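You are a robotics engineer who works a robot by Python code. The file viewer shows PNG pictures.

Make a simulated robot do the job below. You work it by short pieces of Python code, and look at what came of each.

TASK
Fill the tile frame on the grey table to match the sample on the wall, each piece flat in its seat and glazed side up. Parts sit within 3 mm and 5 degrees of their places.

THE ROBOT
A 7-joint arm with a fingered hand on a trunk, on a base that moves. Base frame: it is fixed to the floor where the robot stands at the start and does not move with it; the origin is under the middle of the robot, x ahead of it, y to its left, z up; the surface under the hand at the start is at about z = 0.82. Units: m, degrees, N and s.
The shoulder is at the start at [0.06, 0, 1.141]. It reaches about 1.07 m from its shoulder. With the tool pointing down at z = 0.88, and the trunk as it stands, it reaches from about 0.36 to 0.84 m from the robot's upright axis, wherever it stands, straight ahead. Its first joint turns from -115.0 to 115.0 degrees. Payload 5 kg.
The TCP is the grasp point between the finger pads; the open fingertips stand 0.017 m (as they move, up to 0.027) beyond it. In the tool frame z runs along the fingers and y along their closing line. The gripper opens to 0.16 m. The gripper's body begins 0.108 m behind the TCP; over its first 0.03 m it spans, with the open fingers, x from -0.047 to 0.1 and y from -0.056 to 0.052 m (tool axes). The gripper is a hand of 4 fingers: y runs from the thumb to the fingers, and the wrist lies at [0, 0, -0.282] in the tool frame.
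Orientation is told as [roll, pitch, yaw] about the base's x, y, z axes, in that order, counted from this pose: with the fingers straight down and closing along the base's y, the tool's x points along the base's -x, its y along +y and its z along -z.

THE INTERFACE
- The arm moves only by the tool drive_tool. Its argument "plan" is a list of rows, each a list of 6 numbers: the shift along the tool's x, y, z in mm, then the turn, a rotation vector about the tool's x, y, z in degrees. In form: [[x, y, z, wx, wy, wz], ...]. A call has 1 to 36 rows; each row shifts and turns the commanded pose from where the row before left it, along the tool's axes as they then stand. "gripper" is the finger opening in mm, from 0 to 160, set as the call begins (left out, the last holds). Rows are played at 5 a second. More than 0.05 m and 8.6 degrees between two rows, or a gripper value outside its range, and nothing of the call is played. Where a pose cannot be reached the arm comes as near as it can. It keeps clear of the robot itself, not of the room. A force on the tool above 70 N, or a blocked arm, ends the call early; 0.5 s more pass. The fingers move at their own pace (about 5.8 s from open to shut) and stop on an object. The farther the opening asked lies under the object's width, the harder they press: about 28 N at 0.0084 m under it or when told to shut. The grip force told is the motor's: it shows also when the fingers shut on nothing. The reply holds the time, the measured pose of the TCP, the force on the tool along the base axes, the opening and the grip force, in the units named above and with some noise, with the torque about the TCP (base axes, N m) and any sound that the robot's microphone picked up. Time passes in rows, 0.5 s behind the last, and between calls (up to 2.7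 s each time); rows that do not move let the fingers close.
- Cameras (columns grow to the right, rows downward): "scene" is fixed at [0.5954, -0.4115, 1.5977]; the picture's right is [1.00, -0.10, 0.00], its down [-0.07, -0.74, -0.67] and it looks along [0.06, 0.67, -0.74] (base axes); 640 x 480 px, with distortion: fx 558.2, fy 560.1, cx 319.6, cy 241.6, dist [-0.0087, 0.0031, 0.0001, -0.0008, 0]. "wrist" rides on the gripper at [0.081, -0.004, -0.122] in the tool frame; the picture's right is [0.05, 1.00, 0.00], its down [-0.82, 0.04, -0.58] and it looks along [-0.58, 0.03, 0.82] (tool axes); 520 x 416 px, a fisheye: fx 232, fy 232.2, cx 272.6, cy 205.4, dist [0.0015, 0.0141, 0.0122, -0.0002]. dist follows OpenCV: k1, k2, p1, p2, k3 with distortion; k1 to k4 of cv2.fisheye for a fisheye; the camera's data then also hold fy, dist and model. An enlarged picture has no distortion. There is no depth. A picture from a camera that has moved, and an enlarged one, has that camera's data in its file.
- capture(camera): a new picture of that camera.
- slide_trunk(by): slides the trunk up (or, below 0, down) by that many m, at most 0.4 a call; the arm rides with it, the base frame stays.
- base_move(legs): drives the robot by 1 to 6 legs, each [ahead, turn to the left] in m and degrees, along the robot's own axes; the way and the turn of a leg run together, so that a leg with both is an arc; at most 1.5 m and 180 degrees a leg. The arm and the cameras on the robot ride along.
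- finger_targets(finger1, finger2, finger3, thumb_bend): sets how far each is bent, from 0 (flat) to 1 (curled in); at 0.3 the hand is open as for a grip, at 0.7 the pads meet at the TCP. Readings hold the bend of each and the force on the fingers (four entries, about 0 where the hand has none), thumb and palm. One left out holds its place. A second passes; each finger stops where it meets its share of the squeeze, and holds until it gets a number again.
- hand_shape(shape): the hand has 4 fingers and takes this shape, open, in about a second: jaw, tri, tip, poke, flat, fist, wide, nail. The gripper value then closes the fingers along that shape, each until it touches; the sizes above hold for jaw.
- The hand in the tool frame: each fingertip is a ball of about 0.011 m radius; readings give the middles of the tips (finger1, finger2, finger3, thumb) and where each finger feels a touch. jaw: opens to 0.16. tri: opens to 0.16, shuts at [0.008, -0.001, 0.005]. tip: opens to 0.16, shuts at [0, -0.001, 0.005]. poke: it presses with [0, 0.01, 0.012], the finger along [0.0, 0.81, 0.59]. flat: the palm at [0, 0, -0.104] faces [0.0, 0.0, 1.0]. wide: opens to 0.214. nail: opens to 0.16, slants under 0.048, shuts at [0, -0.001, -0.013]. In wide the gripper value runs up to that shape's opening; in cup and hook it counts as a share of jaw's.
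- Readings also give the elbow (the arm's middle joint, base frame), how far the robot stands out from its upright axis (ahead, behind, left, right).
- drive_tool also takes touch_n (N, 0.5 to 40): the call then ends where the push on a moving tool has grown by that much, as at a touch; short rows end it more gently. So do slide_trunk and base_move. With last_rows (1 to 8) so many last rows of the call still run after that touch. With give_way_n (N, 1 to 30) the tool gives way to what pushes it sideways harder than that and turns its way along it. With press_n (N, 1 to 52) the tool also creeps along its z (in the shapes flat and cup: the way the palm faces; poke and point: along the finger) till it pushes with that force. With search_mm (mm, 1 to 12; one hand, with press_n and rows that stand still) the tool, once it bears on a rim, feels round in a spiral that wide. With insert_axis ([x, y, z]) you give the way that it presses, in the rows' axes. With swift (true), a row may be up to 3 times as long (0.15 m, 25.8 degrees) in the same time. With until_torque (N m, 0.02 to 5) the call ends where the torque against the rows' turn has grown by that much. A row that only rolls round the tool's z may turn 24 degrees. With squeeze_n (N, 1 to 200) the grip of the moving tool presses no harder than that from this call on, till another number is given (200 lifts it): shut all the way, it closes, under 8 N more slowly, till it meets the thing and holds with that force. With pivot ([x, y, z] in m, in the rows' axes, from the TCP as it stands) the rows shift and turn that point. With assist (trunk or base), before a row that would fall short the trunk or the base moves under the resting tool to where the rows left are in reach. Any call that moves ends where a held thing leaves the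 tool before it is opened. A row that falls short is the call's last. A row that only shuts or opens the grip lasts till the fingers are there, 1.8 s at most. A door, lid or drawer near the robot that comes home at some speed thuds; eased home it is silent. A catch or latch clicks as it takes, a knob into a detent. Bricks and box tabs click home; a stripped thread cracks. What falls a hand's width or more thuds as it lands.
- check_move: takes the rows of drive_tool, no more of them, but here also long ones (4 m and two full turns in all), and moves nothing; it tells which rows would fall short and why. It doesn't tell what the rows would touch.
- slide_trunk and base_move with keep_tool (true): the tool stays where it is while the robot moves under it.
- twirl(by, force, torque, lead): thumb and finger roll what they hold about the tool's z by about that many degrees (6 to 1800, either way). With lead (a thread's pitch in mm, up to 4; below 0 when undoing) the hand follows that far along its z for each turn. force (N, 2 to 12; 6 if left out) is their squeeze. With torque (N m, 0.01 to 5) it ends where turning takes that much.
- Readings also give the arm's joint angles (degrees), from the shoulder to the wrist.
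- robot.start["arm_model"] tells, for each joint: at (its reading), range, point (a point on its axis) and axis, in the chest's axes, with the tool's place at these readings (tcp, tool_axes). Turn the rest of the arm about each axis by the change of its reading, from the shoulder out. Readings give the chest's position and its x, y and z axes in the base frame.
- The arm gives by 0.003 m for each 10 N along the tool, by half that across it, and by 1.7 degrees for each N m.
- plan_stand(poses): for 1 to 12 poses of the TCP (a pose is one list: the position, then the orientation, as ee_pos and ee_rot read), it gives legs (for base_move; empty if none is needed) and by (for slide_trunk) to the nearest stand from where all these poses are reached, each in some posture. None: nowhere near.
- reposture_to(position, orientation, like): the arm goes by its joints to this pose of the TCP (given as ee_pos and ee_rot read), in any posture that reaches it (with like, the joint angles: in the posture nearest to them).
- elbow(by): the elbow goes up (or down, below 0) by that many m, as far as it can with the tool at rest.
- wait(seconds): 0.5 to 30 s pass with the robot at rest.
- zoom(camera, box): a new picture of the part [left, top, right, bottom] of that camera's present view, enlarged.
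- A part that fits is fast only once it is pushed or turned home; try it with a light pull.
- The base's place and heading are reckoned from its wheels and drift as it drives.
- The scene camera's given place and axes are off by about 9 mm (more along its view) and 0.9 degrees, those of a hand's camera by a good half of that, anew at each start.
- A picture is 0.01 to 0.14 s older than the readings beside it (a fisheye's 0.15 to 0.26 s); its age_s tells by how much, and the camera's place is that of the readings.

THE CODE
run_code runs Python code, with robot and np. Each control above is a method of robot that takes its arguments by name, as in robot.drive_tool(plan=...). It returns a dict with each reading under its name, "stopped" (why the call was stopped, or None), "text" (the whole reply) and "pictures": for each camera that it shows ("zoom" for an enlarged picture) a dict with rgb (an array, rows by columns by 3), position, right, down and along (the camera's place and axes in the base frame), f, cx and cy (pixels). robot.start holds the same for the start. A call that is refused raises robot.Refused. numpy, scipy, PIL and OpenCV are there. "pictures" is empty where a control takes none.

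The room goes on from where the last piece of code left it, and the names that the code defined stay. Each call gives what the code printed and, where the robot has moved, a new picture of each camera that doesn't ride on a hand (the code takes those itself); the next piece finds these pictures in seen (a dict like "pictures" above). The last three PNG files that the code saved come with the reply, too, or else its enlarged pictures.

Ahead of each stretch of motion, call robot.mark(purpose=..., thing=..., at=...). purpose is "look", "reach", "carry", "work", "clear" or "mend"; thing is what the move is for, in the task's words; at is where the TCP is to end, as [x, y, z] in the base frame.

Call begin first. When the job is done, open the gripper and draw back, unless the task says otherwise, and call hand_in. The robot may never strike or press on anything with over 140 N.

Request:
begin()

```text
The code runs in /workdir/runs/start0.
t: 0.0
ee_pos: [0.3625, 0.4066, 1.1192]
ee_rot: [0.0, 0.0, 0.0]
wrist_force: [-0.2, 0.5, -0.8]
wrist_torque: [0.03, 0.01, -0.01]
opening: 0.1599
finger_force: 0.0
shape: jaw
bend: [0.3, 0.3, 0.3, 0.3]
finger forces: [0.0, 0.0, 0.1, 0.0, 0.0, 0.1]
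fingertips: [[0.0301, 0.0904, 0.0076], [0.001, 0.0904, 0.0067], [-0.03, 0.09, 0.0073], [0.0003, -0.0925, 0.0036]]
joint angles: [-31.3, 14.5, 26.1, 98.4, -30.0, 81.3, -54.1]
elbow: [0.1617, 0.0831, 1.5085]
trunk travel left (down, up): [-0.75, 0.24]
robot x, y, heading: [0.0015, 0.0028, 0.1]
stands out: [0.427, 0.302, 0.51, 0.345]
chest position: [-0.0002, -0.0003, 1.1399]
chest axes: [[1.0, 0.0, 0.0], [0.0, 1.0, -0.0001], [0.0, 0.0001, 1.0]]
at 0 s; pictures: scene
```

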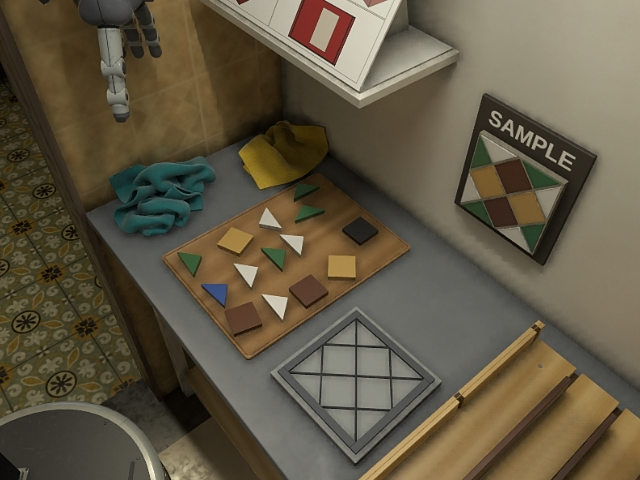

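```python
from PIL import Image
import cv2, json
print(robot.start.keys())
print(robot.start['arm_model'])
def save(p,name):
    Image.fromarray(np.asarray(p['rgb']).astype(np.uint8)).save(name)
Z={}
for n,b in dict(sample=[440,90,620,270],board=[155,165,415,365],frame=[260,295,450,475]).items():
    r=robot.zoom(camera='scene',box=b)
    Z[n]=r['pictures']['zoom']; save(Z[n],n+'.png'); print({k:(v if k!='rgb' else v.shape) for k,v in Z[n].items()})
```

```text
dict_keys(['stopped', 'text', 't', 'ee_pos', 'ee_rot', 'wrist_force', 'wrist_torque', 'opening', 'finger_force', 'shape', 'bend', 'finger forces', 'fingertips', 'joint angles', 'elbow', 'trunk travel left (down, up)', 'robot x, y, heading', 'stands out', 'chest position', 'chest axes', 'pictures', 'arm_model'])
{'at': [-31.28, 14.49, 26.12, 98.41, -30.02, 81.28, -54.07], 'range': [[-112.0, 112.0], [-18.0, 155.0], [-147.0, 147.0], [2.0, 147.0], [-164.0, 164.0], [-164.0, 164.0], [-172.0, 172.0]], 'point': [[0.06, -0.0001, -0.1], [0.06, -0.0001, 0.0], [0.0848, 0.015, 0.1124], [0.163, 0.0829, 0.3657], [0.2344, 0.1933, 0.3565], [0.3621, 0.4071, 0.2593], [0.3621, 0.4072, 0.1893]], 'axis': [[0.0, 0.0001, -1.0], [-0.5193, 0.8546, 0.0001], [0.2138, 0.1298, 0.9682], [-0.8305, 0.546, 0.1102], [0.4775, 0.7998, -0.3638], [-0.5081, 0.7013, -0.5001], [-0.0001, 0.0001, -1.0]], 'slides': [False, False, False, False, False, False, False], 'tcp': [0.3621, 0.4072, -0.0224], 'tool_axes': [[-1.0, 0.0, 0.0001], [0.0, 1.0, 0.0001], [-0.0001, 0.0001, -1.0]]}
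{'position': array([ 0.5954, -0.4115,  1.5977]), 'right': array([ 0.9954, -0.0958,  0.    ]), 'down': array([-0.071 , -0.7374, -0.6718]), 'along': array([ 0.0644,  0.6687, -0.7408]), 'f': 1488.0, 'cx': -223.1, 'cy': 404.1, 'age_s': 0.083, 'rgb': (480, 640, 3)}
{'position': array([ 0.5954, -0.4115,  1.5977]), 'right': array([ 0.9954, -0.0958,  0.    ]), 'down': array([-0.071 , -0.7374, -0.6718]), 'along': array([ 0.0644,  0.6687, -0.7408]), 'f': 1343.1, 'cx': 403.2, 'cy': 183.7, 'age_s': 0.083, 'rgb': (480, 640, 3)}
{'position': array([ 0.5954, -0.4115,  1.5977]), 'right': array([ 0.9954, -0.0958,  0.    ]), 'down': array([-0.071 , -0.7374, -0.6718]), 'along': array([ 0.0644,  0.6687, -0.7408]), 'f': 1490.0, 'cx': 224.9, 'cy': -142.3, 'age_s': 0.083, 'rgb': (480, 640, 3)}
at 0 s; pictures: sample.png, board.png, frame.png
```

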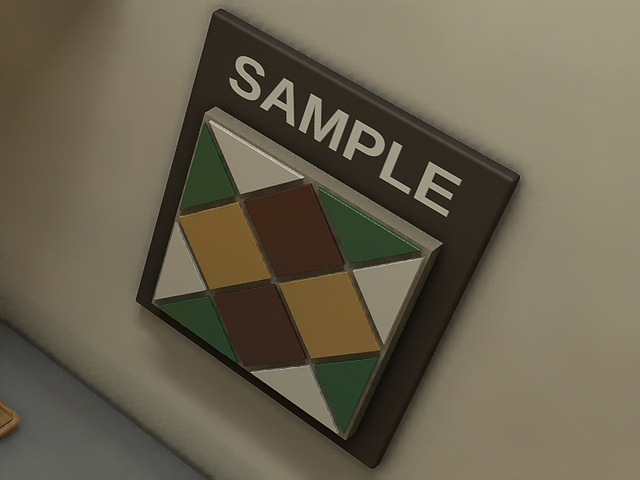

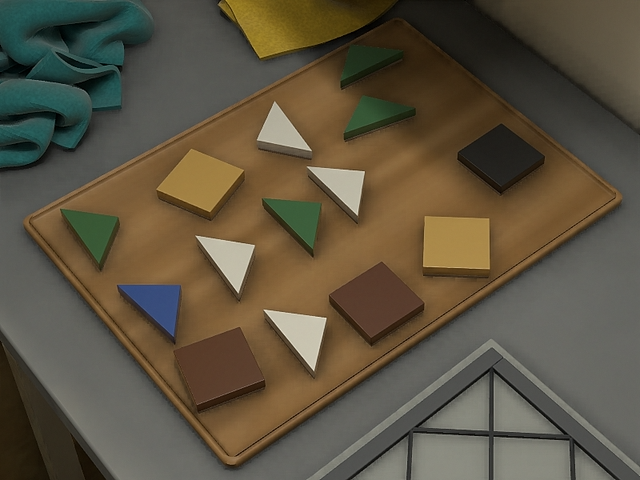

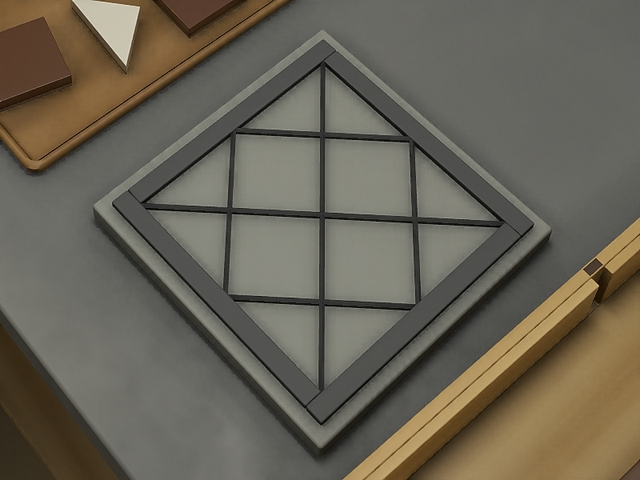

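```python
r=robot.capture(camera='wrist'); W0=r['pictures']['wrist']; print({k:(v if k!='rgb' else v.shape) for k,v in W0.items()})
Image.fromarray(W0['rgb']).resize((1040,832),Image.LANCZOS).save('w0.png')
S0=robot.capture(camera='scene')['pictures']['scene']; print({k:(v if k!='rgb' else v.shape) for k,v in S0.items()})
def camR(p): return np.stack([p['right'],p['down'],p['along']],1)
def proj(p,P):
    P=np.atleast_2d(P).astype(float); c=(P-p['position'])@camR(p)
    x=c[:,0]/c[:,2]; y=c[:,1]/c[:,2]
    fx=p['f']; fy=p.get('fy',fx)
    if 'dist' in p:
        d=p['dist']
        if 'fish' in str(p.get('model','')):
            rr=np.hypot(c[:,0],c[:,1]); th=np.arctan2(rr,c[:,2])
            td=th*(1+d[0]*th**2+d[1]*th**4+d[2]*th**6+d[3]*th**8)
            x=c[:,0]/np.maximum(rr,1e-9)*td; y=c[:,1]/np.maximum(rr,1e-9)*td
        else:
            r2=x*x+y*y; k=1+d[0]*r2+d[1]*r2*r2+d[4]*r2**3
            x,y=x*k+2*d[2]*x*y+d[3]*(r2+2*x*x), y*k+d[2]*(r2+2*y*y)+2*d[3]*x*y
    return np.stack([fx*x+p['cx'],fy*y+p['cy']],1)
def rays(p,uv):
    uv=np.atleast_2d(uv).astype(float); fx=p['f']; fy=p.get('fy',fx)
    x=(uv[:,0]-p['cx'])/fx; y=(uv[:,1]-p['cy'])/fy
    if 'dist' in p and 'fish' in str(p.get('model','')):
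        d=p['dist']; td=np.hypot(x,y); th=td.copy()
        for i in range(30):
            f=th*(1+d[0]*th**2+d[1]*th**4+d[2]*th**6+d[3]*th**8)-td
            th-=f/(1+3*d[0]*th**2+5*d[1]*th**4+7*d[2]*th**6+9*d[3]*th**8)
        s=np.sin(th)/np.maximum(td,1e-9); c=np.stack([x*s,y*s,np.cos(th)],1)
    else:
        if 'dist' in p:
            K=np.array([[fx,0,p['cx']],[0,fy,p['cy']],[0,0,1.]])
            u=cv2.undistortPoints(uv.reshape(-1,1,2),K,np.array(p['dist'],float)).reshape(-1,2); x,y=u[:,0],u[:,1]
        c=np.stack([x,y,np.ones_like(x)],1); c/=np.linalg.norm(c,axis=1)[:,None]
    return c@camR(p).T
def back(p,uv,z):
    d=rays(p,uv); o=np.array(p['position']); return o+d*((z-o[2])/d[:,2])[:,None]
def ortho(p,x0,x1,y0,y1,z,res):
    xs=np.arange(x0,x1,res); ys=np.arange(y1,y0,-res)
    X,Y=np.meshgrid(xs,ys); uv=proj(p,np.stack([X.ravel(),Y.ravel(),np.full(X.size,z)],1)).astype(np.float32)
    return cv2.remap(np.asarray(p['rgb']).astype(np.uint8),uv[:,0].reshape(X.shape),uv[:,1].reshape(X.shape),cv2.INTER_CUBIC)
o=ortho(S0,0.2,1.2,-0.3,0.7,0.82,0.001); Image.fromarray(o).save('ortho.png')
print(back(Z['frame'],[[323,30],[551,229],[321,447],[93,207]],0.83))
```

```text
{'position': array([0.2815, 0.4024, 1.2417]), 'right': array([-0.0522,  0.9987, -0.0015]), 'down': array([0.8151, 0.0435, 0.5776]), 'along': array([ 0.5768,  0.029 , -0.8163]), 'f': 232.0, 'cx': 272.6, 'cy': 205.4, 'fy': 232.2, 'dist': array([ 0.0015,  0.0141,  0.0122, -0.0002]), 'model': 'fisheye', 'age_s': 0.179, 'rgb': (416, 520, 3)}
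{'position': array([ 0.5954, -0.4115,  1.5977]), 'right': array([ 0.9954, -0.0958,  0.    ]), 'down': array([-0.071 , -0.7374, -0.6718]), 'along': array([ 0.0644,  0.6687, -0.7408]), 'f': 558.2, 'cx': 319.6, 'cy': 241.6, 'fy': 560.1, 'dist': array([-0.0087,  0.0031,  0.0001, -0.0008,  0.    ]), 'model': 'radial', 'age_s': 0.083, 'rgb': (480, 640, 3)}
[[ 0.70957296  0.12981228  0.83      ]
 [ 0.81902951 -0.0193047   0.83      ]
 [ 0.67207031 -0.1286162   0.83      ]
 [ 0.56090671  0.01949733  0.83      ]]
at 0 s; pictures: w0.png, ortho.png
```

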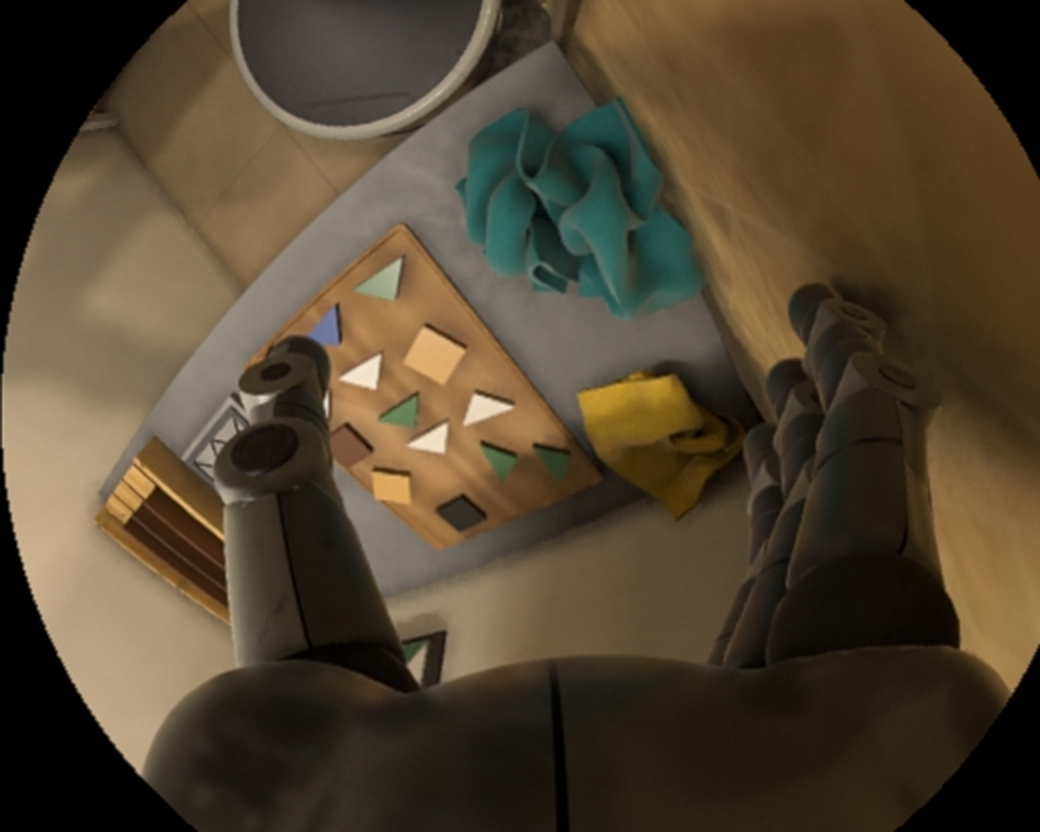

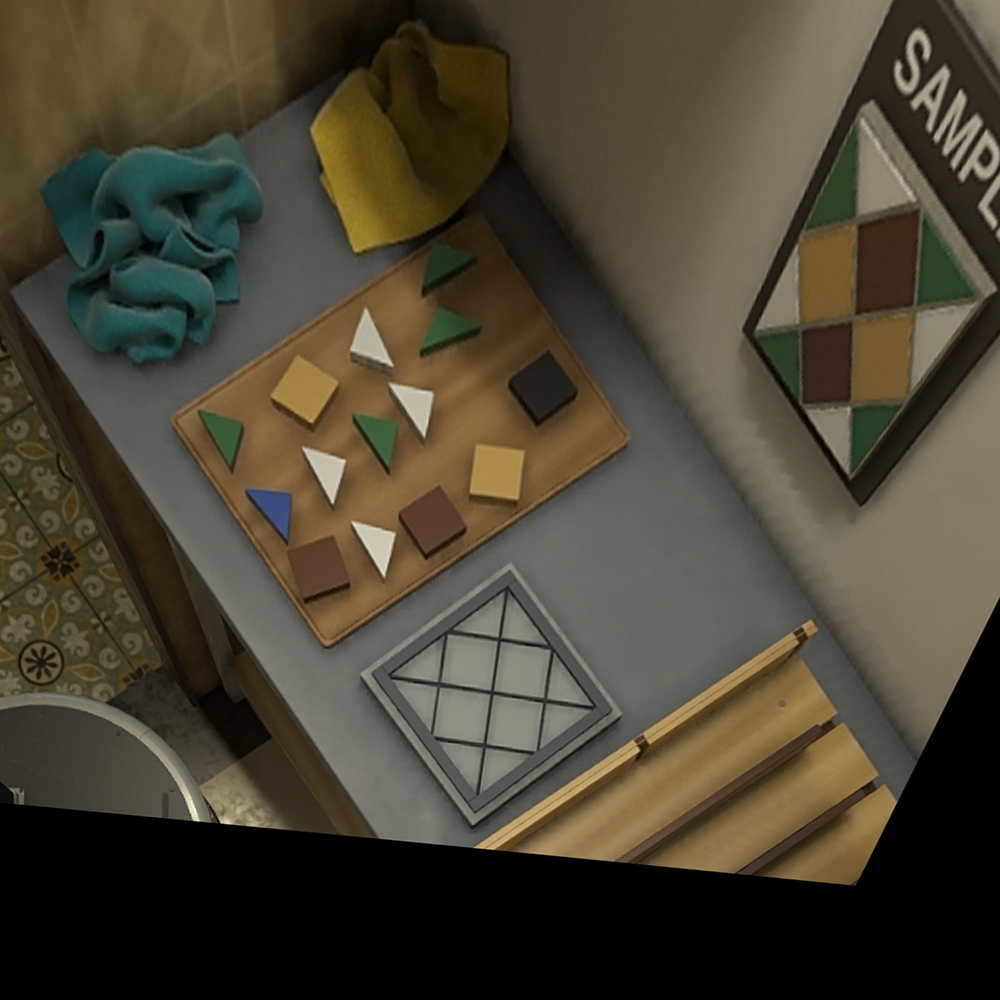

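```python
def zoom_at(cam,uv,w,h=None):
    h=h or w*(0.75 if cam=='scene' else 0.8)
    b=[float(uv[0]-w/2),float(uv[1]-h/2),float(uv[0]+w/2),float(uv[1]+h/2)]
    return robot.zoom(camera=cam,box=b)['pictures']['zoom']
def up(p,name,s=2):
    im=Image.fromarray(np.asarray(p['rgb']).astype(np.uint8)); im.resize((im.width*s,im.height*s),Image.BICUBIC).save(name)
za=zoom_at('scene',(357,342),106); up(za,'a.png')
zb=zoom_at('scene',(322,282),106); up(zb,'b.png')
zc=zoom_at('scene',(318,385),106); up(zc,'c.png')
print(za['f'],za['cx'],za['cy'])
```

```text
3364.6 94.1 -363.5
at 0 s; pictures: a.png, b.png, c.png
```

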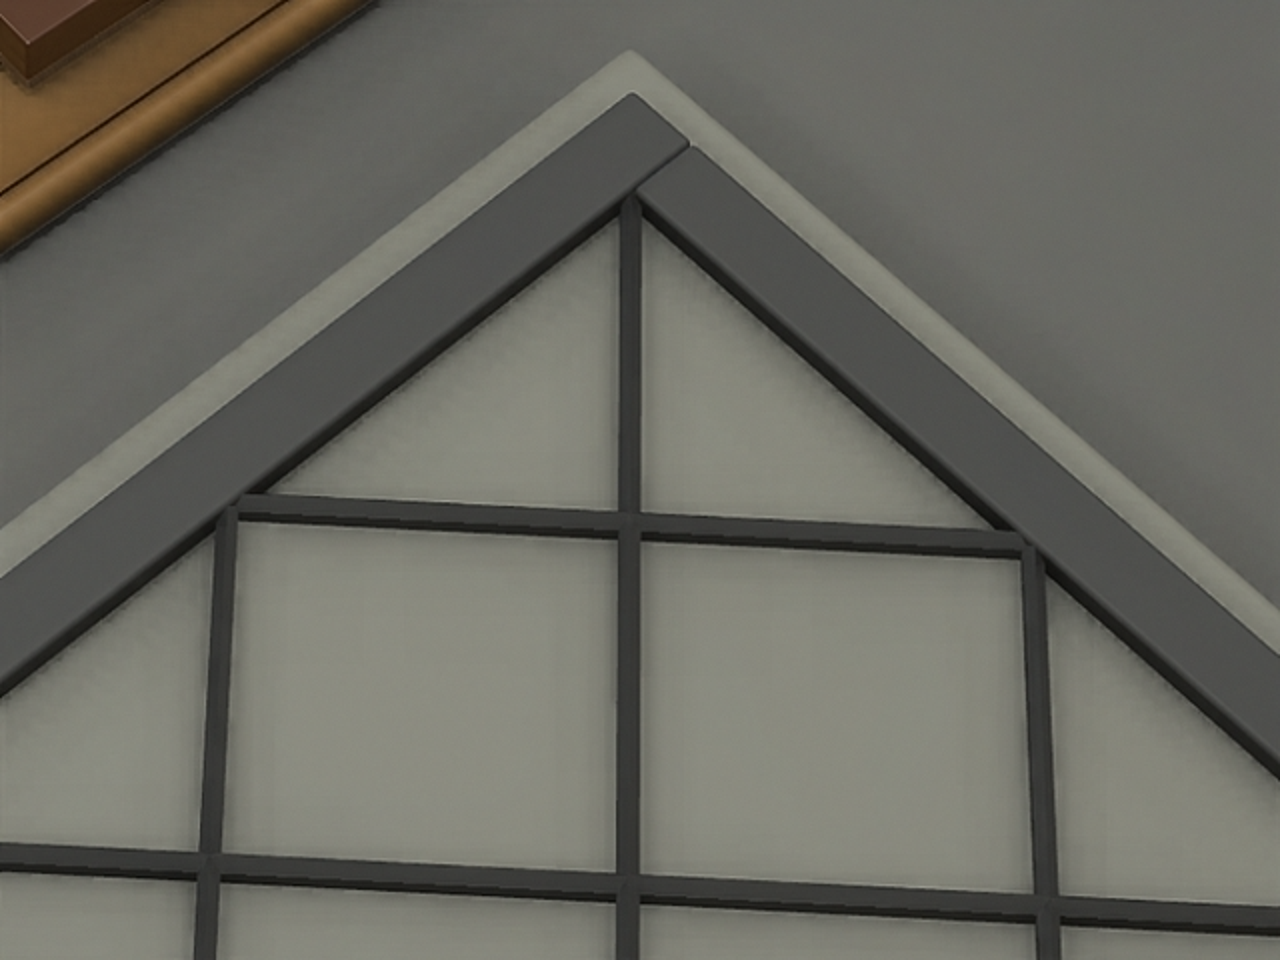

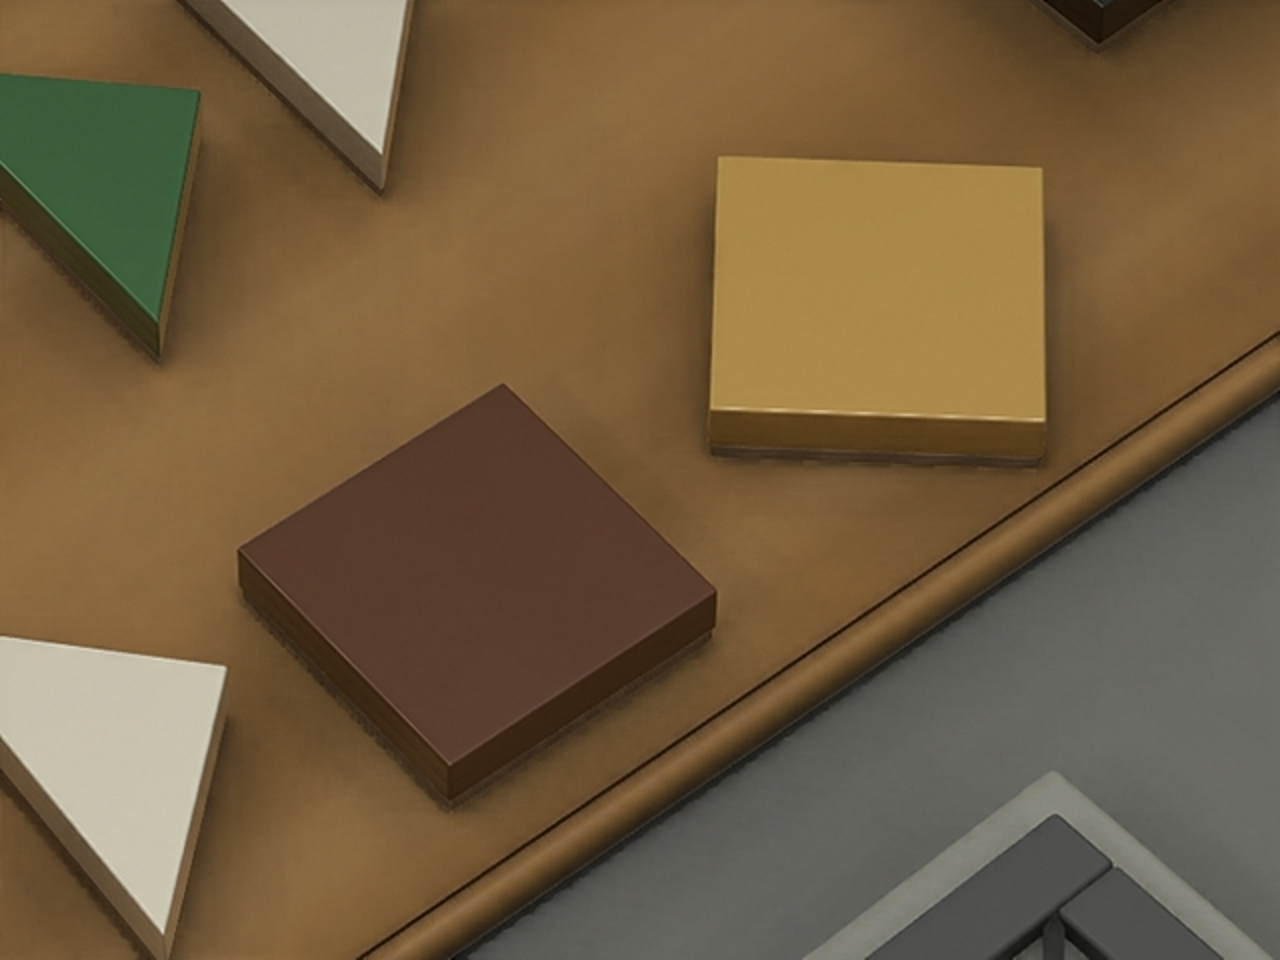

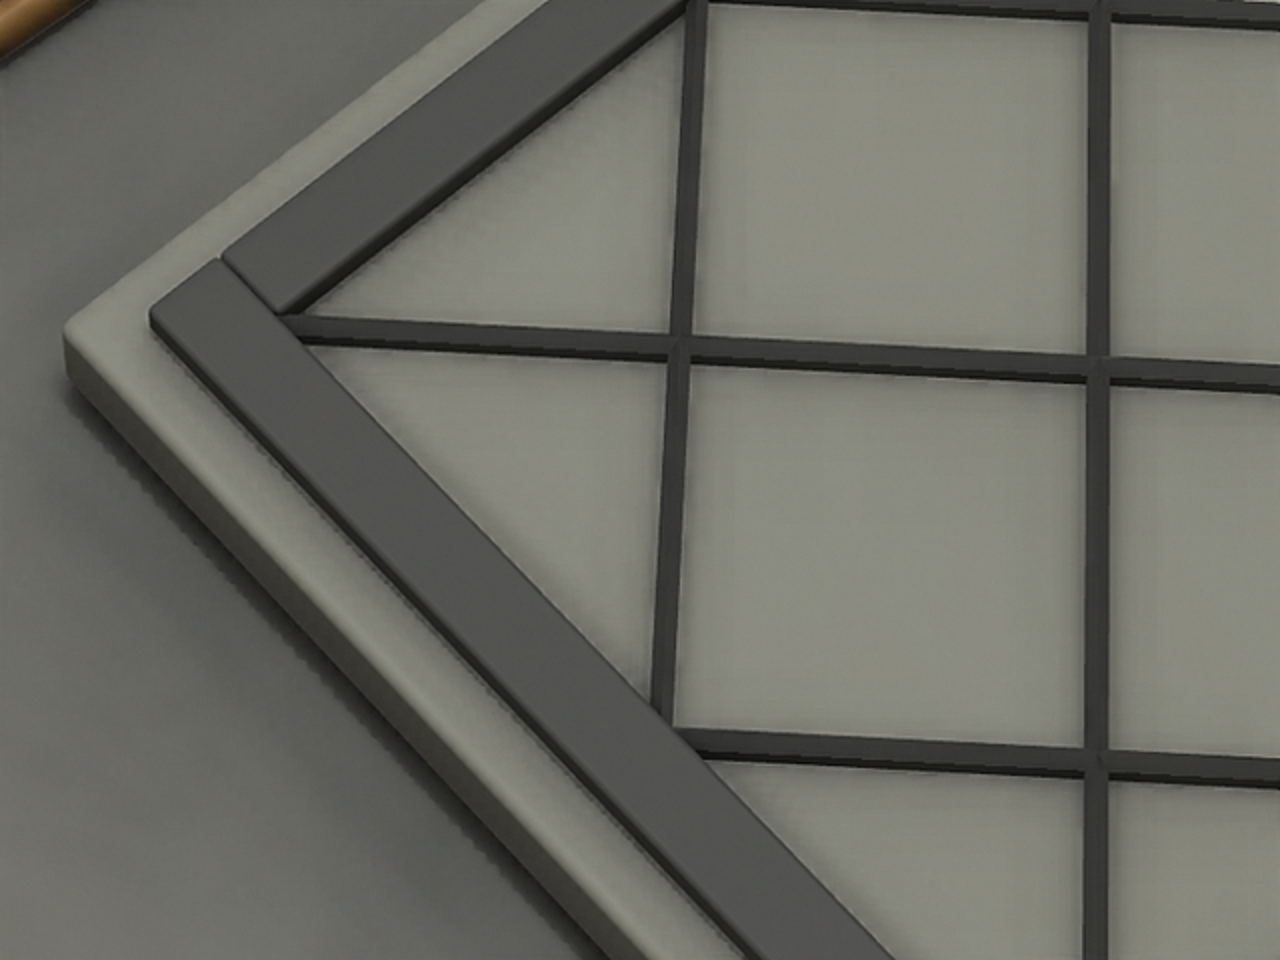

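```python
wa=zoom_at('wrist',(205,195),190); up(wa,'a.png'); print({k:(v if k!='rgb' else v.shape) for k,v in wa.items()})
wb=zoom_at('wrist',(95,245),130); up(wb,'b.png'); print({k:(v if k!='rgb' else v.shape) for k,v in wb.items()})
zs=robot.zoom(camera='scene',box=[190,0,470,210])['pictures']['zoom']; up(zs,'c.png')
```

```text
{'position': array([0.2815, 0.4024, 1.2417]), 'right': array([-0.0522,  0.9987, -0.0015]), 'down': array([0.8151, 0.0435, 0.5776]), 'along': array([ 0.5768,  0.029 , -0.8163]), 'f': 515.4, 'cx': 455.7, 'cy': 291.0, 'age_s': 0.179, 'rgb': (520, 520, 3)}
{'position': array([0.2815, 0.4024, 1.2417]), 'right': array([-0.0522,  0.9987, -0.0015]), 'down': array([0.8151, 0.0435, 0.5776]), 'along': array([ 0.5768,  0.029 , -0.8163]), 'f': 431.7, 'cx': 747.3, 'cy': 136.6, 'age_s': 0.179, 'rgb': (520, 520, 3)}
at 0 s; pictures: a.png, b.png, c.png
```

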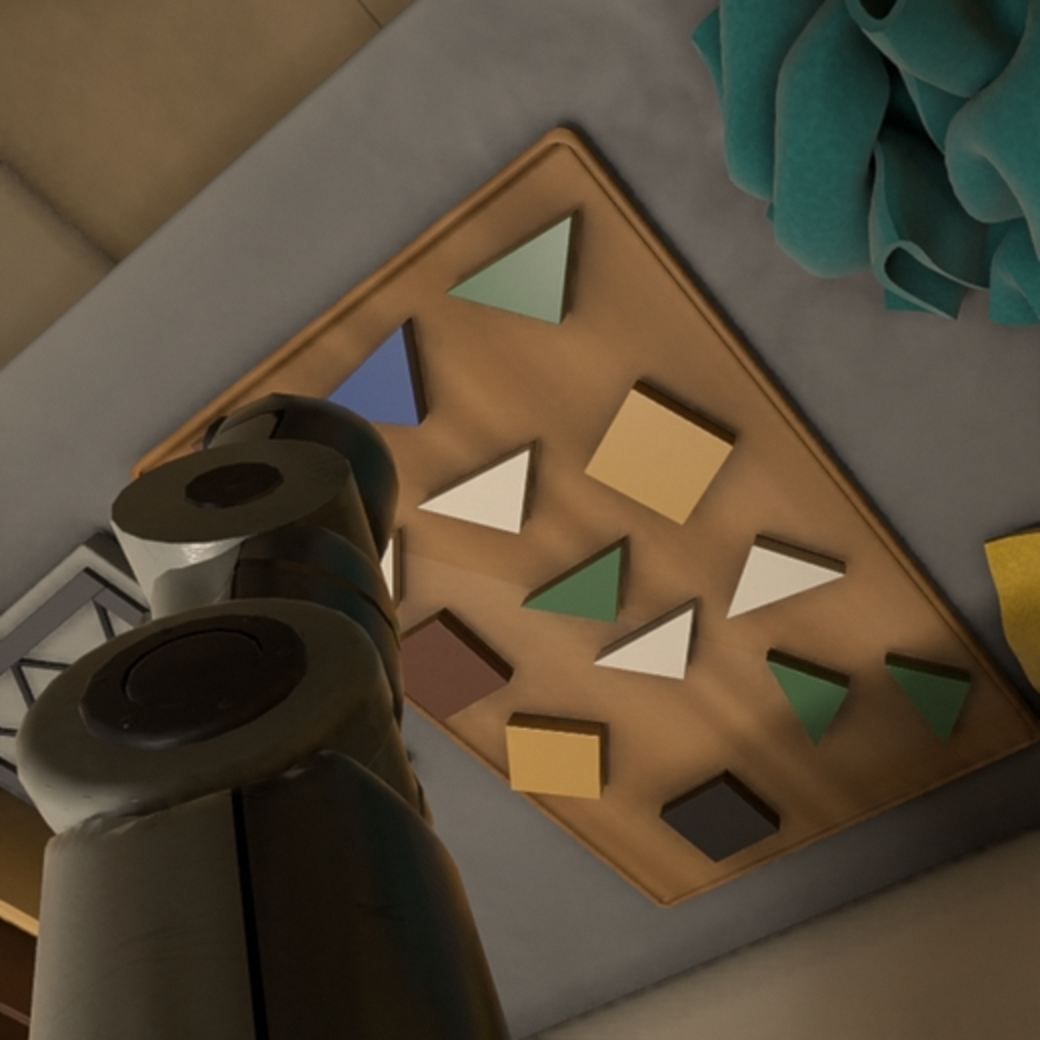

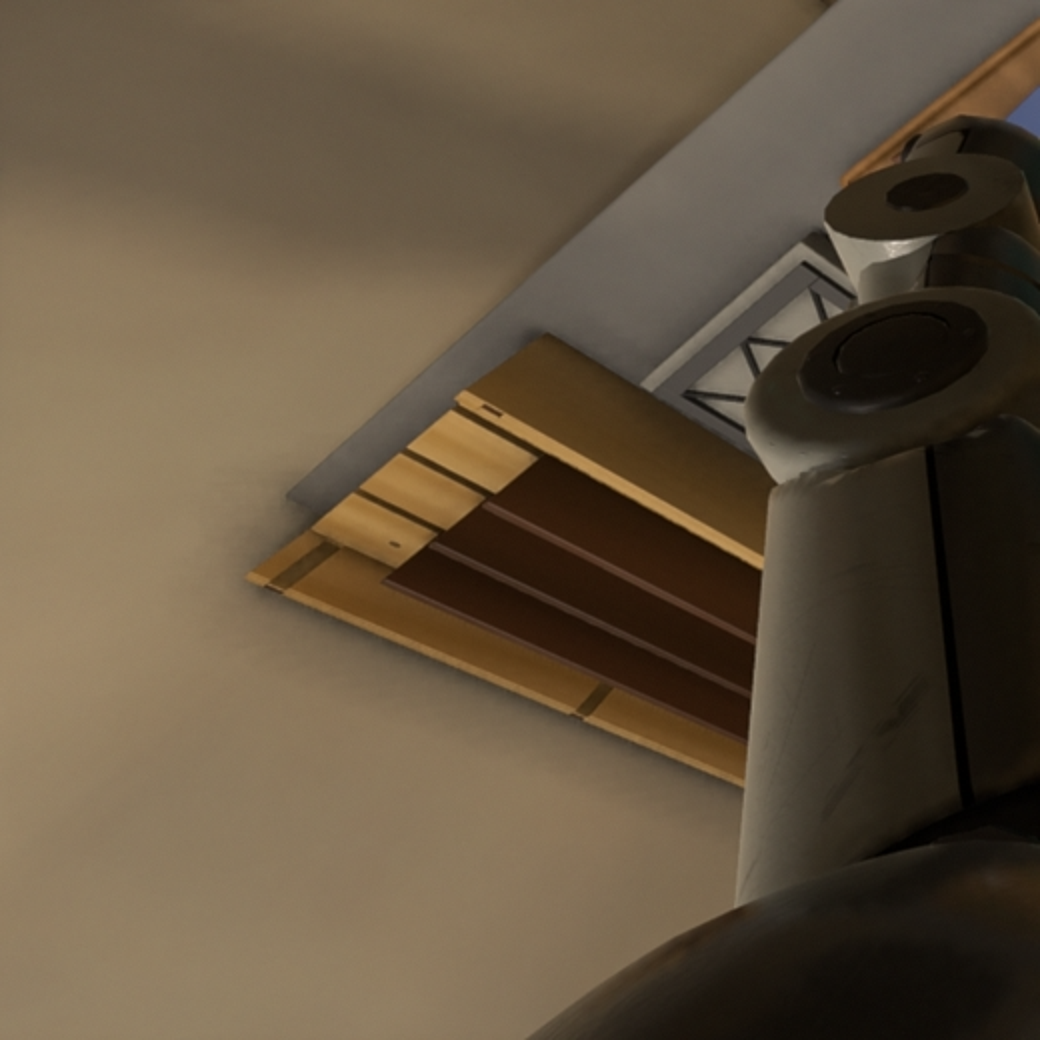

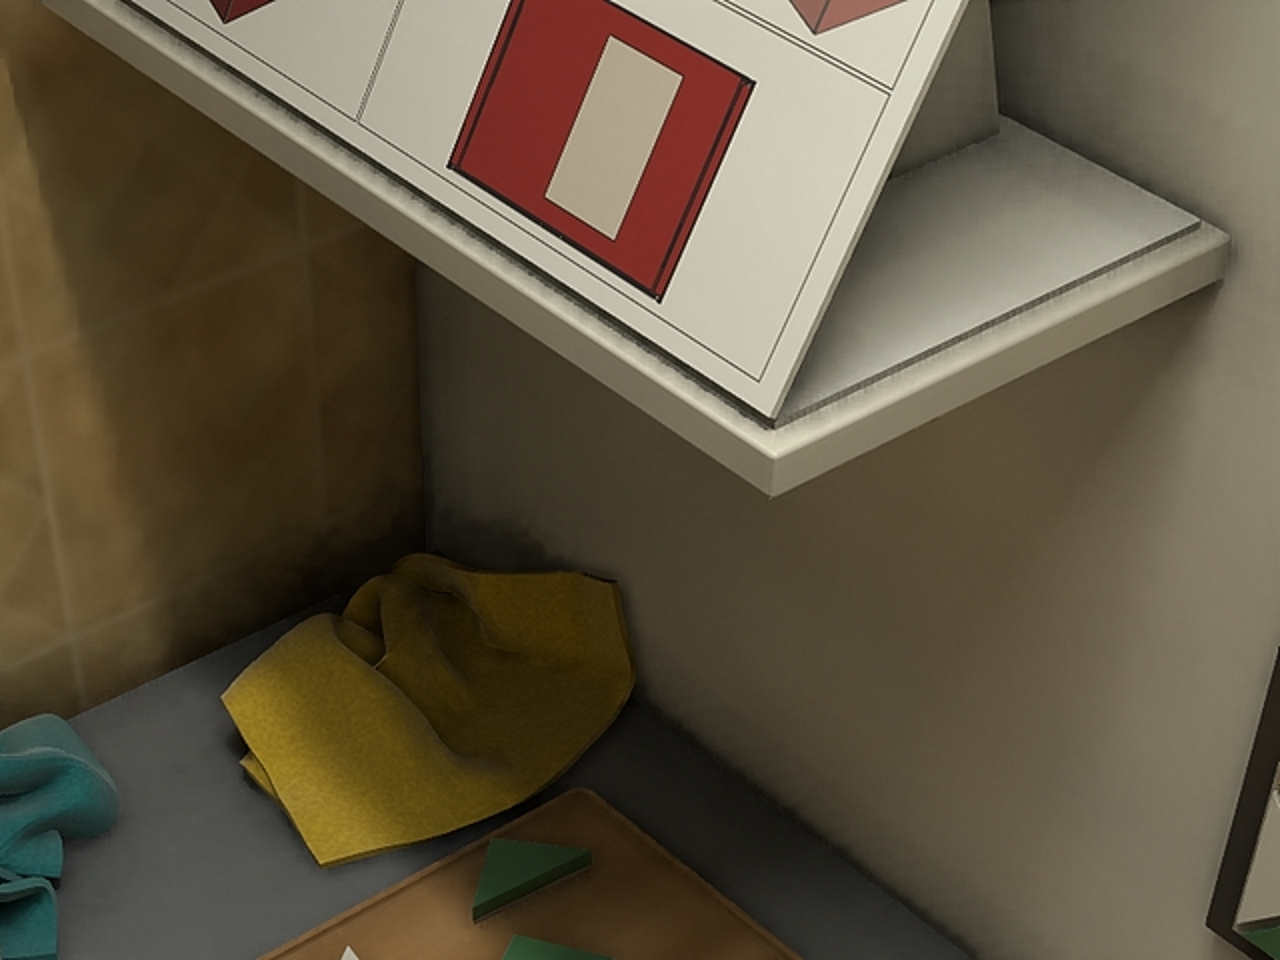

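```python
np.set_printoptions(precision=4,suppress=True,linewidth=160)
def h2(uv): return (np.array(uv,float)+0.5)/2-0.5
wl=back(zs,h2([[640,695],[970,955]]),0.82); print('wall',wl)
wl2=back(S0,[[420,222],[530,308],[635,392]],0.82); print(wl2)
print('wall wrist',back(wa,h2([[525,1038],[1038,828]]),0.82))
fe=back(S0,[[86,213],[285,478]],0.82); print('front',fe); d=fe[0]-fe[1]; ang=np.degrees(np.arctan2(d[1],d[0]))-90; print(ang)
a=np.radians(ang); U=np.array([np.cos(a),np.sin(a),0]); V=np.array([-np.sin(a),np.cos(a),0])
print('u wall',wl@U,wl2@U,'front',fe@U, 'left v',fe@V)
uw=np.mean(wl@U)
def onplane(p,uv,n,c):
    d=rays(p,uv); o=np.array(p['position']); return o+d*((c-o@n)/(d@n))[:,None]
sh=onplane(zs,h2([[1228,238],[1222,280]]),U,uw); print('shelf at wall',sh,sh@V)
sf=back(zs,h2([[772,497],[45,5]]),sh[1,2]); print('shelf front',sf,sf@U,sf@V)
def tri(obs):
    A=np.zeros((3,3)); b=np.zeros(3); L=[]
    for p,uv in obs:
        d=rays(p,uv)[0]; d/=np.linalg.norm(d); M=np.eye(3)-np.outer(d,d); A+=M; b+=M@p['position']; L.append((M,p['position']))
    X=np.linalg.solve(A,b); return X,[round(float(np.linalg.norm(M@(X-o))),4) for M,o in L]
rb=back(wb,h2([[547,333],[750,455]]),0.82); print('rack bottom',rb,rb@U,rb@V)
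rt=onplane(wb,h2([[460,393],[760,555]]),V,np.mean(rb@V)); print('rack top',rt)
print(onplane(S0,[[538,321],[458,395]],V,np.mean(rb@V)))
print('sample',onplane(S0,[[485,93],[597,155],[543,265],[455,202]],U,uw-0.01))
print('yellow corners',tri([(zb,h2([718,156])),(wa,h2([600,735]))]),tri([(zb,h2([1042,168])),(wa,h2([599,798]))]))
tl=dict(G1=(92,230),Y1=(201,180),W1=(280,133),G2=(365,60),G3=(374,112),W2=(343,187),G4=(300,217),W3=(230,258),W4=(302,332),B1=(220,365),B2=(377,299),Y2=(457,242),K=(501,155),BL=(158,300))
for k,uv in tl.items():
    P=back(Z['board'],[uv],0.835)[0]; print(k,P,round(P@U,3),round(P@V,3),round(np.hypot(*P[:2]),3))
```

```text
wall [[0.7115 0.5524 0.82  ]
 [0.8351 0.361  0.82  ]]
[[ 0.8622  0.3228  0.82  ]
 [ 1.0048  0.105   0.82  ]
 [ 1.1101 -0.0609  0.82  ]]
wall wrist [[1.0012 0.1567 0.82  ]
 [0.7564 0.5027 0.82  ]]
front [[ 0.2115  0.4103  0.82  ]
 [ 0.5747 -0.136   0.82  ]]
33.619351729145265
u wall [0.8984 0.8953] [0.8967 0.8949 0.8907] front [0.4033 0.4033] left v [ 0.2246 -0.4315]
shelf at wall [[0.8685 0.3135 1.1825]
 [0.869  0.3128 1.1682]] [-0.2198 -0.2207]
shelf front [[0.7075 0.2074 1.1682]
 [0.4823 0.5472 1.1682]] [0.7041 0.7046] [-0.219   0.1887]
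rack bottom [[ 0.657  -0.1769  0.82  ]
 [ 0.7636 -0.0983  0.82  ]] [0.4492 0.5814] [-0.5111 -0.5046]
rack top [[ 0.6548 -0.1745  0.877 ]
 [ 0.8054 -0.0744  0.8714]]
[[ 0.976   0.0391  0.882 ]
 [ 0.8277 -0.0596  0.8622]]
sample [[0.8966 0.2533 1.1508]
 [0.996  0.1037 1.1516]
 [0.9939 0.1069 0.9326]
 [0.8938 0.2575 0.9329]]
yellow corners (array([0.6781, 0.2508, 0.8304]), [0.0042, 0.0042]) (array([0.7267, 0.2442, 0.8307]), [0.0048, 0.0048])
G1 [0.427  0.2529 0.835 ] 0.496 -0.026 0.496
Y1 [0.5074 0.2957 0.835 ] 0.586 -0.035 0.587
W1 [0.5696 0.3404 0.835 ] 0.663 -0.032 0.664
G2 [0.6433 0.4191 0.835 ] 0.768 -0.007 0.768
G3 [0.6458 0.3568 0.835 ] 0.735 -0.06 0.738
W2 [0.6155 0.278  0.835 ] 0.666 -0.109 0.675
G4 [0.5815 0.2508 0.835 ] 0.623 -0.113 0.633
W3 [0.5288 0.2162 0.835 ] 0.56 -0.113 0.571
W4 [0.5781 0.1449 0.835 ] 0.562 -0.199 0.596
B1 [0.5211 0.1226 0.835 ] 0.502 -0.186 0.535
B2 [0.6325 0.1686 0.835 ] 0.62 -0.21 0.655
Y2 [0.6956 0.2154 0.835 ] 0.699 -0.206 0.728
K [0.7407 0.2998 0.835 ] 0.783 -0.16 0.799
BL [0.4775 0.1826 0.835 ] 0.499 -0.112 0.511
at 0 s; pictures: none, as the robot has not moved
```

```python
from scipy.spatial.transform import Rotation as Rot, Slerp
from scipy.optimize import least_squares
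from scipy.ndimage import map_coordinates, gaussian_filter1d
S2=np.sqrt(2)
cor=dict(G1=[(119,219),(61,208),(100,263)],W1=[(257,140),(275,101),(312,152)],G2=[(351,43),(404,52),(340,80)],G3=[(361,95),(416,110),(344,133)],
W2=[(365,171),(307,166),(357,215)],G4=[(321,203),(262,197),(313,248)],W3=[(255,245),(196,235),(238,292)],W4=[(327,318),(264,309),(313,370)],BL=[(181,283),(117,284),(174,335)],
Y1=[(193,148),(244,168),(209,211),(156,189)],B1=[(174,348),(239,326),(265,380),(197,404)],B2=[(382,262),(424,299),(371,336),(329,297)],Y2=[(424,215),(489,218),(490,268),(423,266)],K=[(501,124),(545,155),(501,185),(457,153)])
ISTRI={k:len(v)==3 for k,v in cor.items()}
def Rz(a): return np.array([[np.cos(a),-np.sin(a),0],[np.sin(a),np.cos(a),0],[0,0,1.]])
G=dict(r=0.0133,s=0.0244,zt=0.835,th=0.0115,fx=0.69,fy=0.0,fz=0.83,fa=np.radians(36.6),L=0.0745,Lr=0.0745,w=0.003,h=0.0025,hr=0.004)
T={}
for k,c in cor.items():
    P=back(Z['board'],c,G['zt'])[:,:2]
    if ISTRI[k]:
        m=(P[1]+P[2])/2; d=P[0]-m; T[k]=np.array([*(m+d/(1+S2)),np.arctan2(d[1],d[0])])
    else:
        d=P[1]-P[0]+P[2]-P[3]; T[k]=np.array([*P.mean(0),np.arctan2(d[1],d[0])%(np.pi/2)])
def tile_poly(k,g):
    if ISTRI[k]:
        r=g['r']; return np.array([[r*S2,0,0],[-r,r*(1+S2),0],[-r,-r*(1+S2),0]])
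    s=g['s']; return np.array([[s,-s,0],[s,s,0],[-s,s,0],[-s,-s,0]])
def tile_edges(k,t,g):
    P=tile_poly(k,g)@Rz(t[2]).T+[t[0],t[1],g['zt']]
    return np.stack([P,np.roll(P,-1,0)],1)
# seats in frame axes: x toward the wall (N), y left (W)
SEATV=dict(N=[(0,0),(.5,-.5),(1,0),(.5,.5)],W=[(0,0),(.5,.5),(0,1),(-.5,.5)],S=[(0,0),(-.5,.5),(-1,0),(-.5,-.5)],E=[(0,0),(-.5,-.5),(0,-1),(.5,-.5)],
 Nw=[(.5,.5),(1,0),(1,1)],Wn=[(.5,.5),(1,1),(0,1)],Ws=[(-.5,.5),(0,1),(-1,1)],Sw=[(-.5,.5),(-1,1),(-1,0)],Se=[(-.5,-.5),(-1,0),(-1,-1)],Es=[(-.5,-.5),(-1,-1),(0,-1)],En=[(.5,-.5),(0,-1),(1,-1)],Ne=[(.5,-.5),(1,-1),(1,0)])
def pocket(sn,g):
    v=np.array(SEATV[sn],float)*g['L']; n=len(v); Ls=[]
    for i in range(n):
        a,b=v[i],v[(i+1)%n]; d=(b-a)/np.linalg.norm(b-a); nin=np.array([-d[1],d[0]])
        rim=(n==3 and i==1)
        Ls.append((nin,nin@a+(g['L']-g['Lr'] if rim else g['w']/2),g['hr'] if rim else g['h']))
    P=[np.linalg.solve(np.array([Ls[i-1][0],Ls[i][0]]),[Ls[i-1][1],Ls[i][1]]) for i in range(n)]
    return np.array(P),Ls
def seat_pose(sn,g):
    P,Ls=pocket(sn,g)
    A=np.array([[*l[0],-1] for l in Ls]); b=np.array([l[1] for l in Ls]); s=np.linalg.lstsq(A,b,rcond=None)[0]
    a=np.arctan2(Ls[1][0][1],Ls[1][0][0]); c=Rz(g['fa'])[:2,:2]@s[:2]+[g['fx'],g['fy']]
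    return np.array([*c,a+g['fa']]),s[2]
def seat_edges(sn,g,cam):
    P,Ls=pocket(sn,g); R=Rz(g['fa']); o=np.array([g['fx'],g['fy'],g['fz']]); c=(cam-o)@R; E=[]
    for i,(nin,d,h) in enumerate(Ls):
        z=0 if nin@c[:2]>d else h
        E.append([[*P[i],z],[*P[(i+1)%len(P)],z]])
    return np.array(E)@R.T+o
def find_edges(p,E,rng,n=14,t0=0.12,t1=0.88,pol=0,minc=6):
    img=np.asarray(p['rgb']).astype(np.float32); H,Wd=img.shape[:2]; out=[]
    for i,(A,B) in enumerate(E):
        ts=np.linspace(t0,t1,n); X=A+ts[:,None]*(B-A)
        dep=(X-p['position'])@p['along']
        if dep.min()<0.02: continue
        uv=proj(p,X); d=proj(p,X+(B-A)*0.01)-uv; d/=np.linalg.norm(d,axis=1)[:,None]
        e=(B-A)/np.linalg.norm(B-A); ins=proj(p,X+0.001*np.cross([0,0,1],e))-uv
        for q,dd,ii,de in zip(uv,d,ins,dep):
            nn=np.array([-dd[1],dd[0]]); nn*=np.sign(nn@ii)
            R_=max(rng*p['f']/de,2.0); ss=np.arange(-R_-2,R_+2.01,0.25)
            pts=q+ss[:,None,None]*nn+np.arange(-3,3.1,1)[None,:,None]*dd
            if pts[...,0].min()<1 or pts[...,1].min()<1 or pts[...,0].max()>Wd-2 or pts[...,1].max()>H-2: continue
            pr=cv2.remap(img,pts[...,0].astype(np.float32),pts[...,1].astype(np.float32),cv2.INTER_LINEAR).mean(1)
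            gr=gaussian_filter1d(pr,3,axis=0,order=1)*4
            m=np.linalg.norm(gr,axis=1) if pol==0 else gr.sum(1)*pol/1.732
            j=8+np.argmax(m[8:-8])
            if m[j]<minc or m[j]<m[j-1] or m[j]<m[j+1]: continue
            o=0.5*(m[j-1]-m[j+1])/(m[j-1]-2*m[j]+m[j+1]-1e-9)
            out.append((i,*(q+(ss[j]+o*0.25)*nn)))
    return np.array(out).reshape(-1,3)
def cam_rays(p,uv): return rays(p,uv)@np.linalg.inv(camR(p).T)
def edge_res(o,R,E,idx,cr):
    A=E[idx,0]-o; B=E[idx,1]-o; n=np.cross(A,B); n/=np.linalg.norm(n,axis=1)[:,None]
    return np.sum(n*(cr@R.T),1)*np.linalg.norm((A+B)/2,axis=1)*1000
def draw(p,Es,pts=None,s=2):
    im=cv2.resize(np.asarray(p['rgb']).astype(np.uint8),None,fx=s,fy=s,interpolation=cv2.INTER_CUBIC)
    for E in Es:
        for A,B in E:
            X=A+np.linspace(0,1,8)[:,None]*(B-A)
            if ((X-p['position'])@p['along']).min()<0.02: continue
            uv=(proj(p,X)+0.5)*s-0.5
            cv2.polylines(im,[np.round(uv*16).astype(np.int32)],False,(255,0,255),1,cv2.LINE_AA,4)
    if pts is not None:
        for q in pts: cv2.circle(im,tuple(int(x) for x in np.round(((q[-2:]+0.5)*s-0.5)*16)),28,(0,255,255),-1,cv2.LINE_AA,4)
    return im
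ZT={k:zoom_at('scene',proj(S0,[*T[k][:2],G['zt']])[0],106) for k in T}
ZF=[zoom_at('scene',uv,106) for uv in [(357,352),(325,385),(390,385),(357,412)]]
ims=[]
for k in T:
    p=ZT[k]; g=dict(G); key='r' if ISTRI[k] else 's'
    for rng in (0.0015,0.0007):
        e=find_edges(p,tile_edges(k,T[k],g),rng,minc=2); cr=cam_rays(p,e[:,1:]); idx=e[:,0].astype(int)
        f=lambda x: edge_res(p['position'],camR(p),tile_edges(k,x[:3],{**g,key:x[3]}),idx,cr)
        s=least_squares(f,[*T[k],g[key]],loss='soft_l1',f_scale=0.1,x_scale=[1e-3,1e-3,.02,1e-3]); T[k]=s.x[:3]; g[key]=s.x[3]
    print(k,T[k][:2],round(np.degrees(T[k][2]),1),round(g[key]*1000,2),len(e),np.round(np.std(s.fun),3))
    ims.append(draw(p,[tile_edges(k,T[k],g)],e,1)[100:380,180:460])
ims.append(ims[0]*0)
Image.fromarray(np.vstack([np.hstack(ims[i*5:i*5+5]) for i in range(3)])).save('a.png')
keys=['fx','fy','fa','L','Lr','w','h','hr']
for rng in (0.003,0.001,0.0007):
    ob=[]
    for p in ZF:
        for sn in SEATV:
            e=find_edges(p,seat_edges(sn,G,p['position']),rng,pol=1,t0=0.2,t1=0.8,n=8)
            if len(e): ob.append((p,sn,e[:,0].astype(int),cam_rays(p,e[:,1:])))
    def f(x):
        g={**G,**dict(zip(keys,x))}
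        return np.concatenate([edge_res(p['position'],camR(p),seat_edges(sn,g,p['position']),i,c) for p,sn,i,c in ob])
    s=least_squares(f,[G[k] for k in keys],loss='soft_l1',f_scale=0.1,x_scale=1e-3); G.update(zip(keys,s.x)); print(s.x*1000,np.std(s.fun))
Image.fromarray(draw(ZF[1],[seat_edges(sn,G,ZF[1]['position']) for sn in SEATV])).save('b.png')
for sn in SEATV: sp,rr=seat_pose(sn,G); print(sn,sp[:2],round(np.degrees(sp[2]),1),round(rr*1000,2))
# rectified sample
src=np.float32([[207,120],[428,254],[343,439],[152,301]]); Hh=cv2.getPerspectiveTransform(src,np.float32([[50,120],[450,120],[450,520],[50,520]]))
Image.fromarray(cv2.warpPerspective(Z['sample']['rgb'],Hh,(500,560))).save('c.png')
```

```text
G1 [0.4294 0.2552] 29.6 13.35 42 0.05
W1 [0.5679 0.3425] -155.1 13.45 42 0.053
G2 [0.6418 0.4234] 120.1 13.45 42 0.151
G3 [0.6451 0.3596] 110.7 13.35 42 0.161
W2 [0.6176 0.2828] 33.5 13.4 42 0.051
G4 [0.5824 0.2534] 33.5 13.32 42 0.101
W3 [0.5307 0.2181] 28.4 13.42 42 0.043
W4 [0.5797 0.1461] 30.6 13.39 42 0.038
BL [0.4787 0.1831] 39.7 13.32 42 0.045
Y1 [0.5069 0.2963] 56.8 24.46 56 0.142
B1 [0.52   0.1229] 19.3 24.41 54 0.216
B2 [0.6322 0.1692] 33.6 24.23 56 0.108
Y2 [0.6952 0.2155] 82.3 24.26 56 0.074
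K [0.7409 0.301 ] 36.2 24.18 56 0.116
[690.7358   1.0944 637.3738  74.7076  73.9475   2.8708   2.425    6.4113] 0.1837999639517315
[690.7339   1.1092 637.261   74.724   73.9179   2.8741   2.4215   6.2997] 0.18265323629895228
[690.7362   1.113  637.1849  74.7268  73.9192   2.8748   2.4119   6.2531] 0.18330233308594235
N [0.7208 0.0233] 171.5 24.98
W [0.6685 0.0311] -98.5 24.98
S [ 0.6607 -0.0211] -8.5 24.98
E [ 0.713  -0.0289] 81.5 24.98
Nw [0.7164 0.0666] 216.5 14.3
Wn [0.6853 0.0713] -53.5 14.3
Ws [0.6252 0.0268] -53.5 14.3
Sw [ 0.6206 -0.0043] 36.5 14.3
Se [ 0.665  -0.0644] 36.5 14.3
Es [ 0.6962 -0.069 ] 126.5 14.3
En [ 0.7562 -0.0246] 126.5 14.3
Ne [0.7609 0.0066] 216.5 14.3
at 0 s; pictures: a.png, b.png, c.png
```

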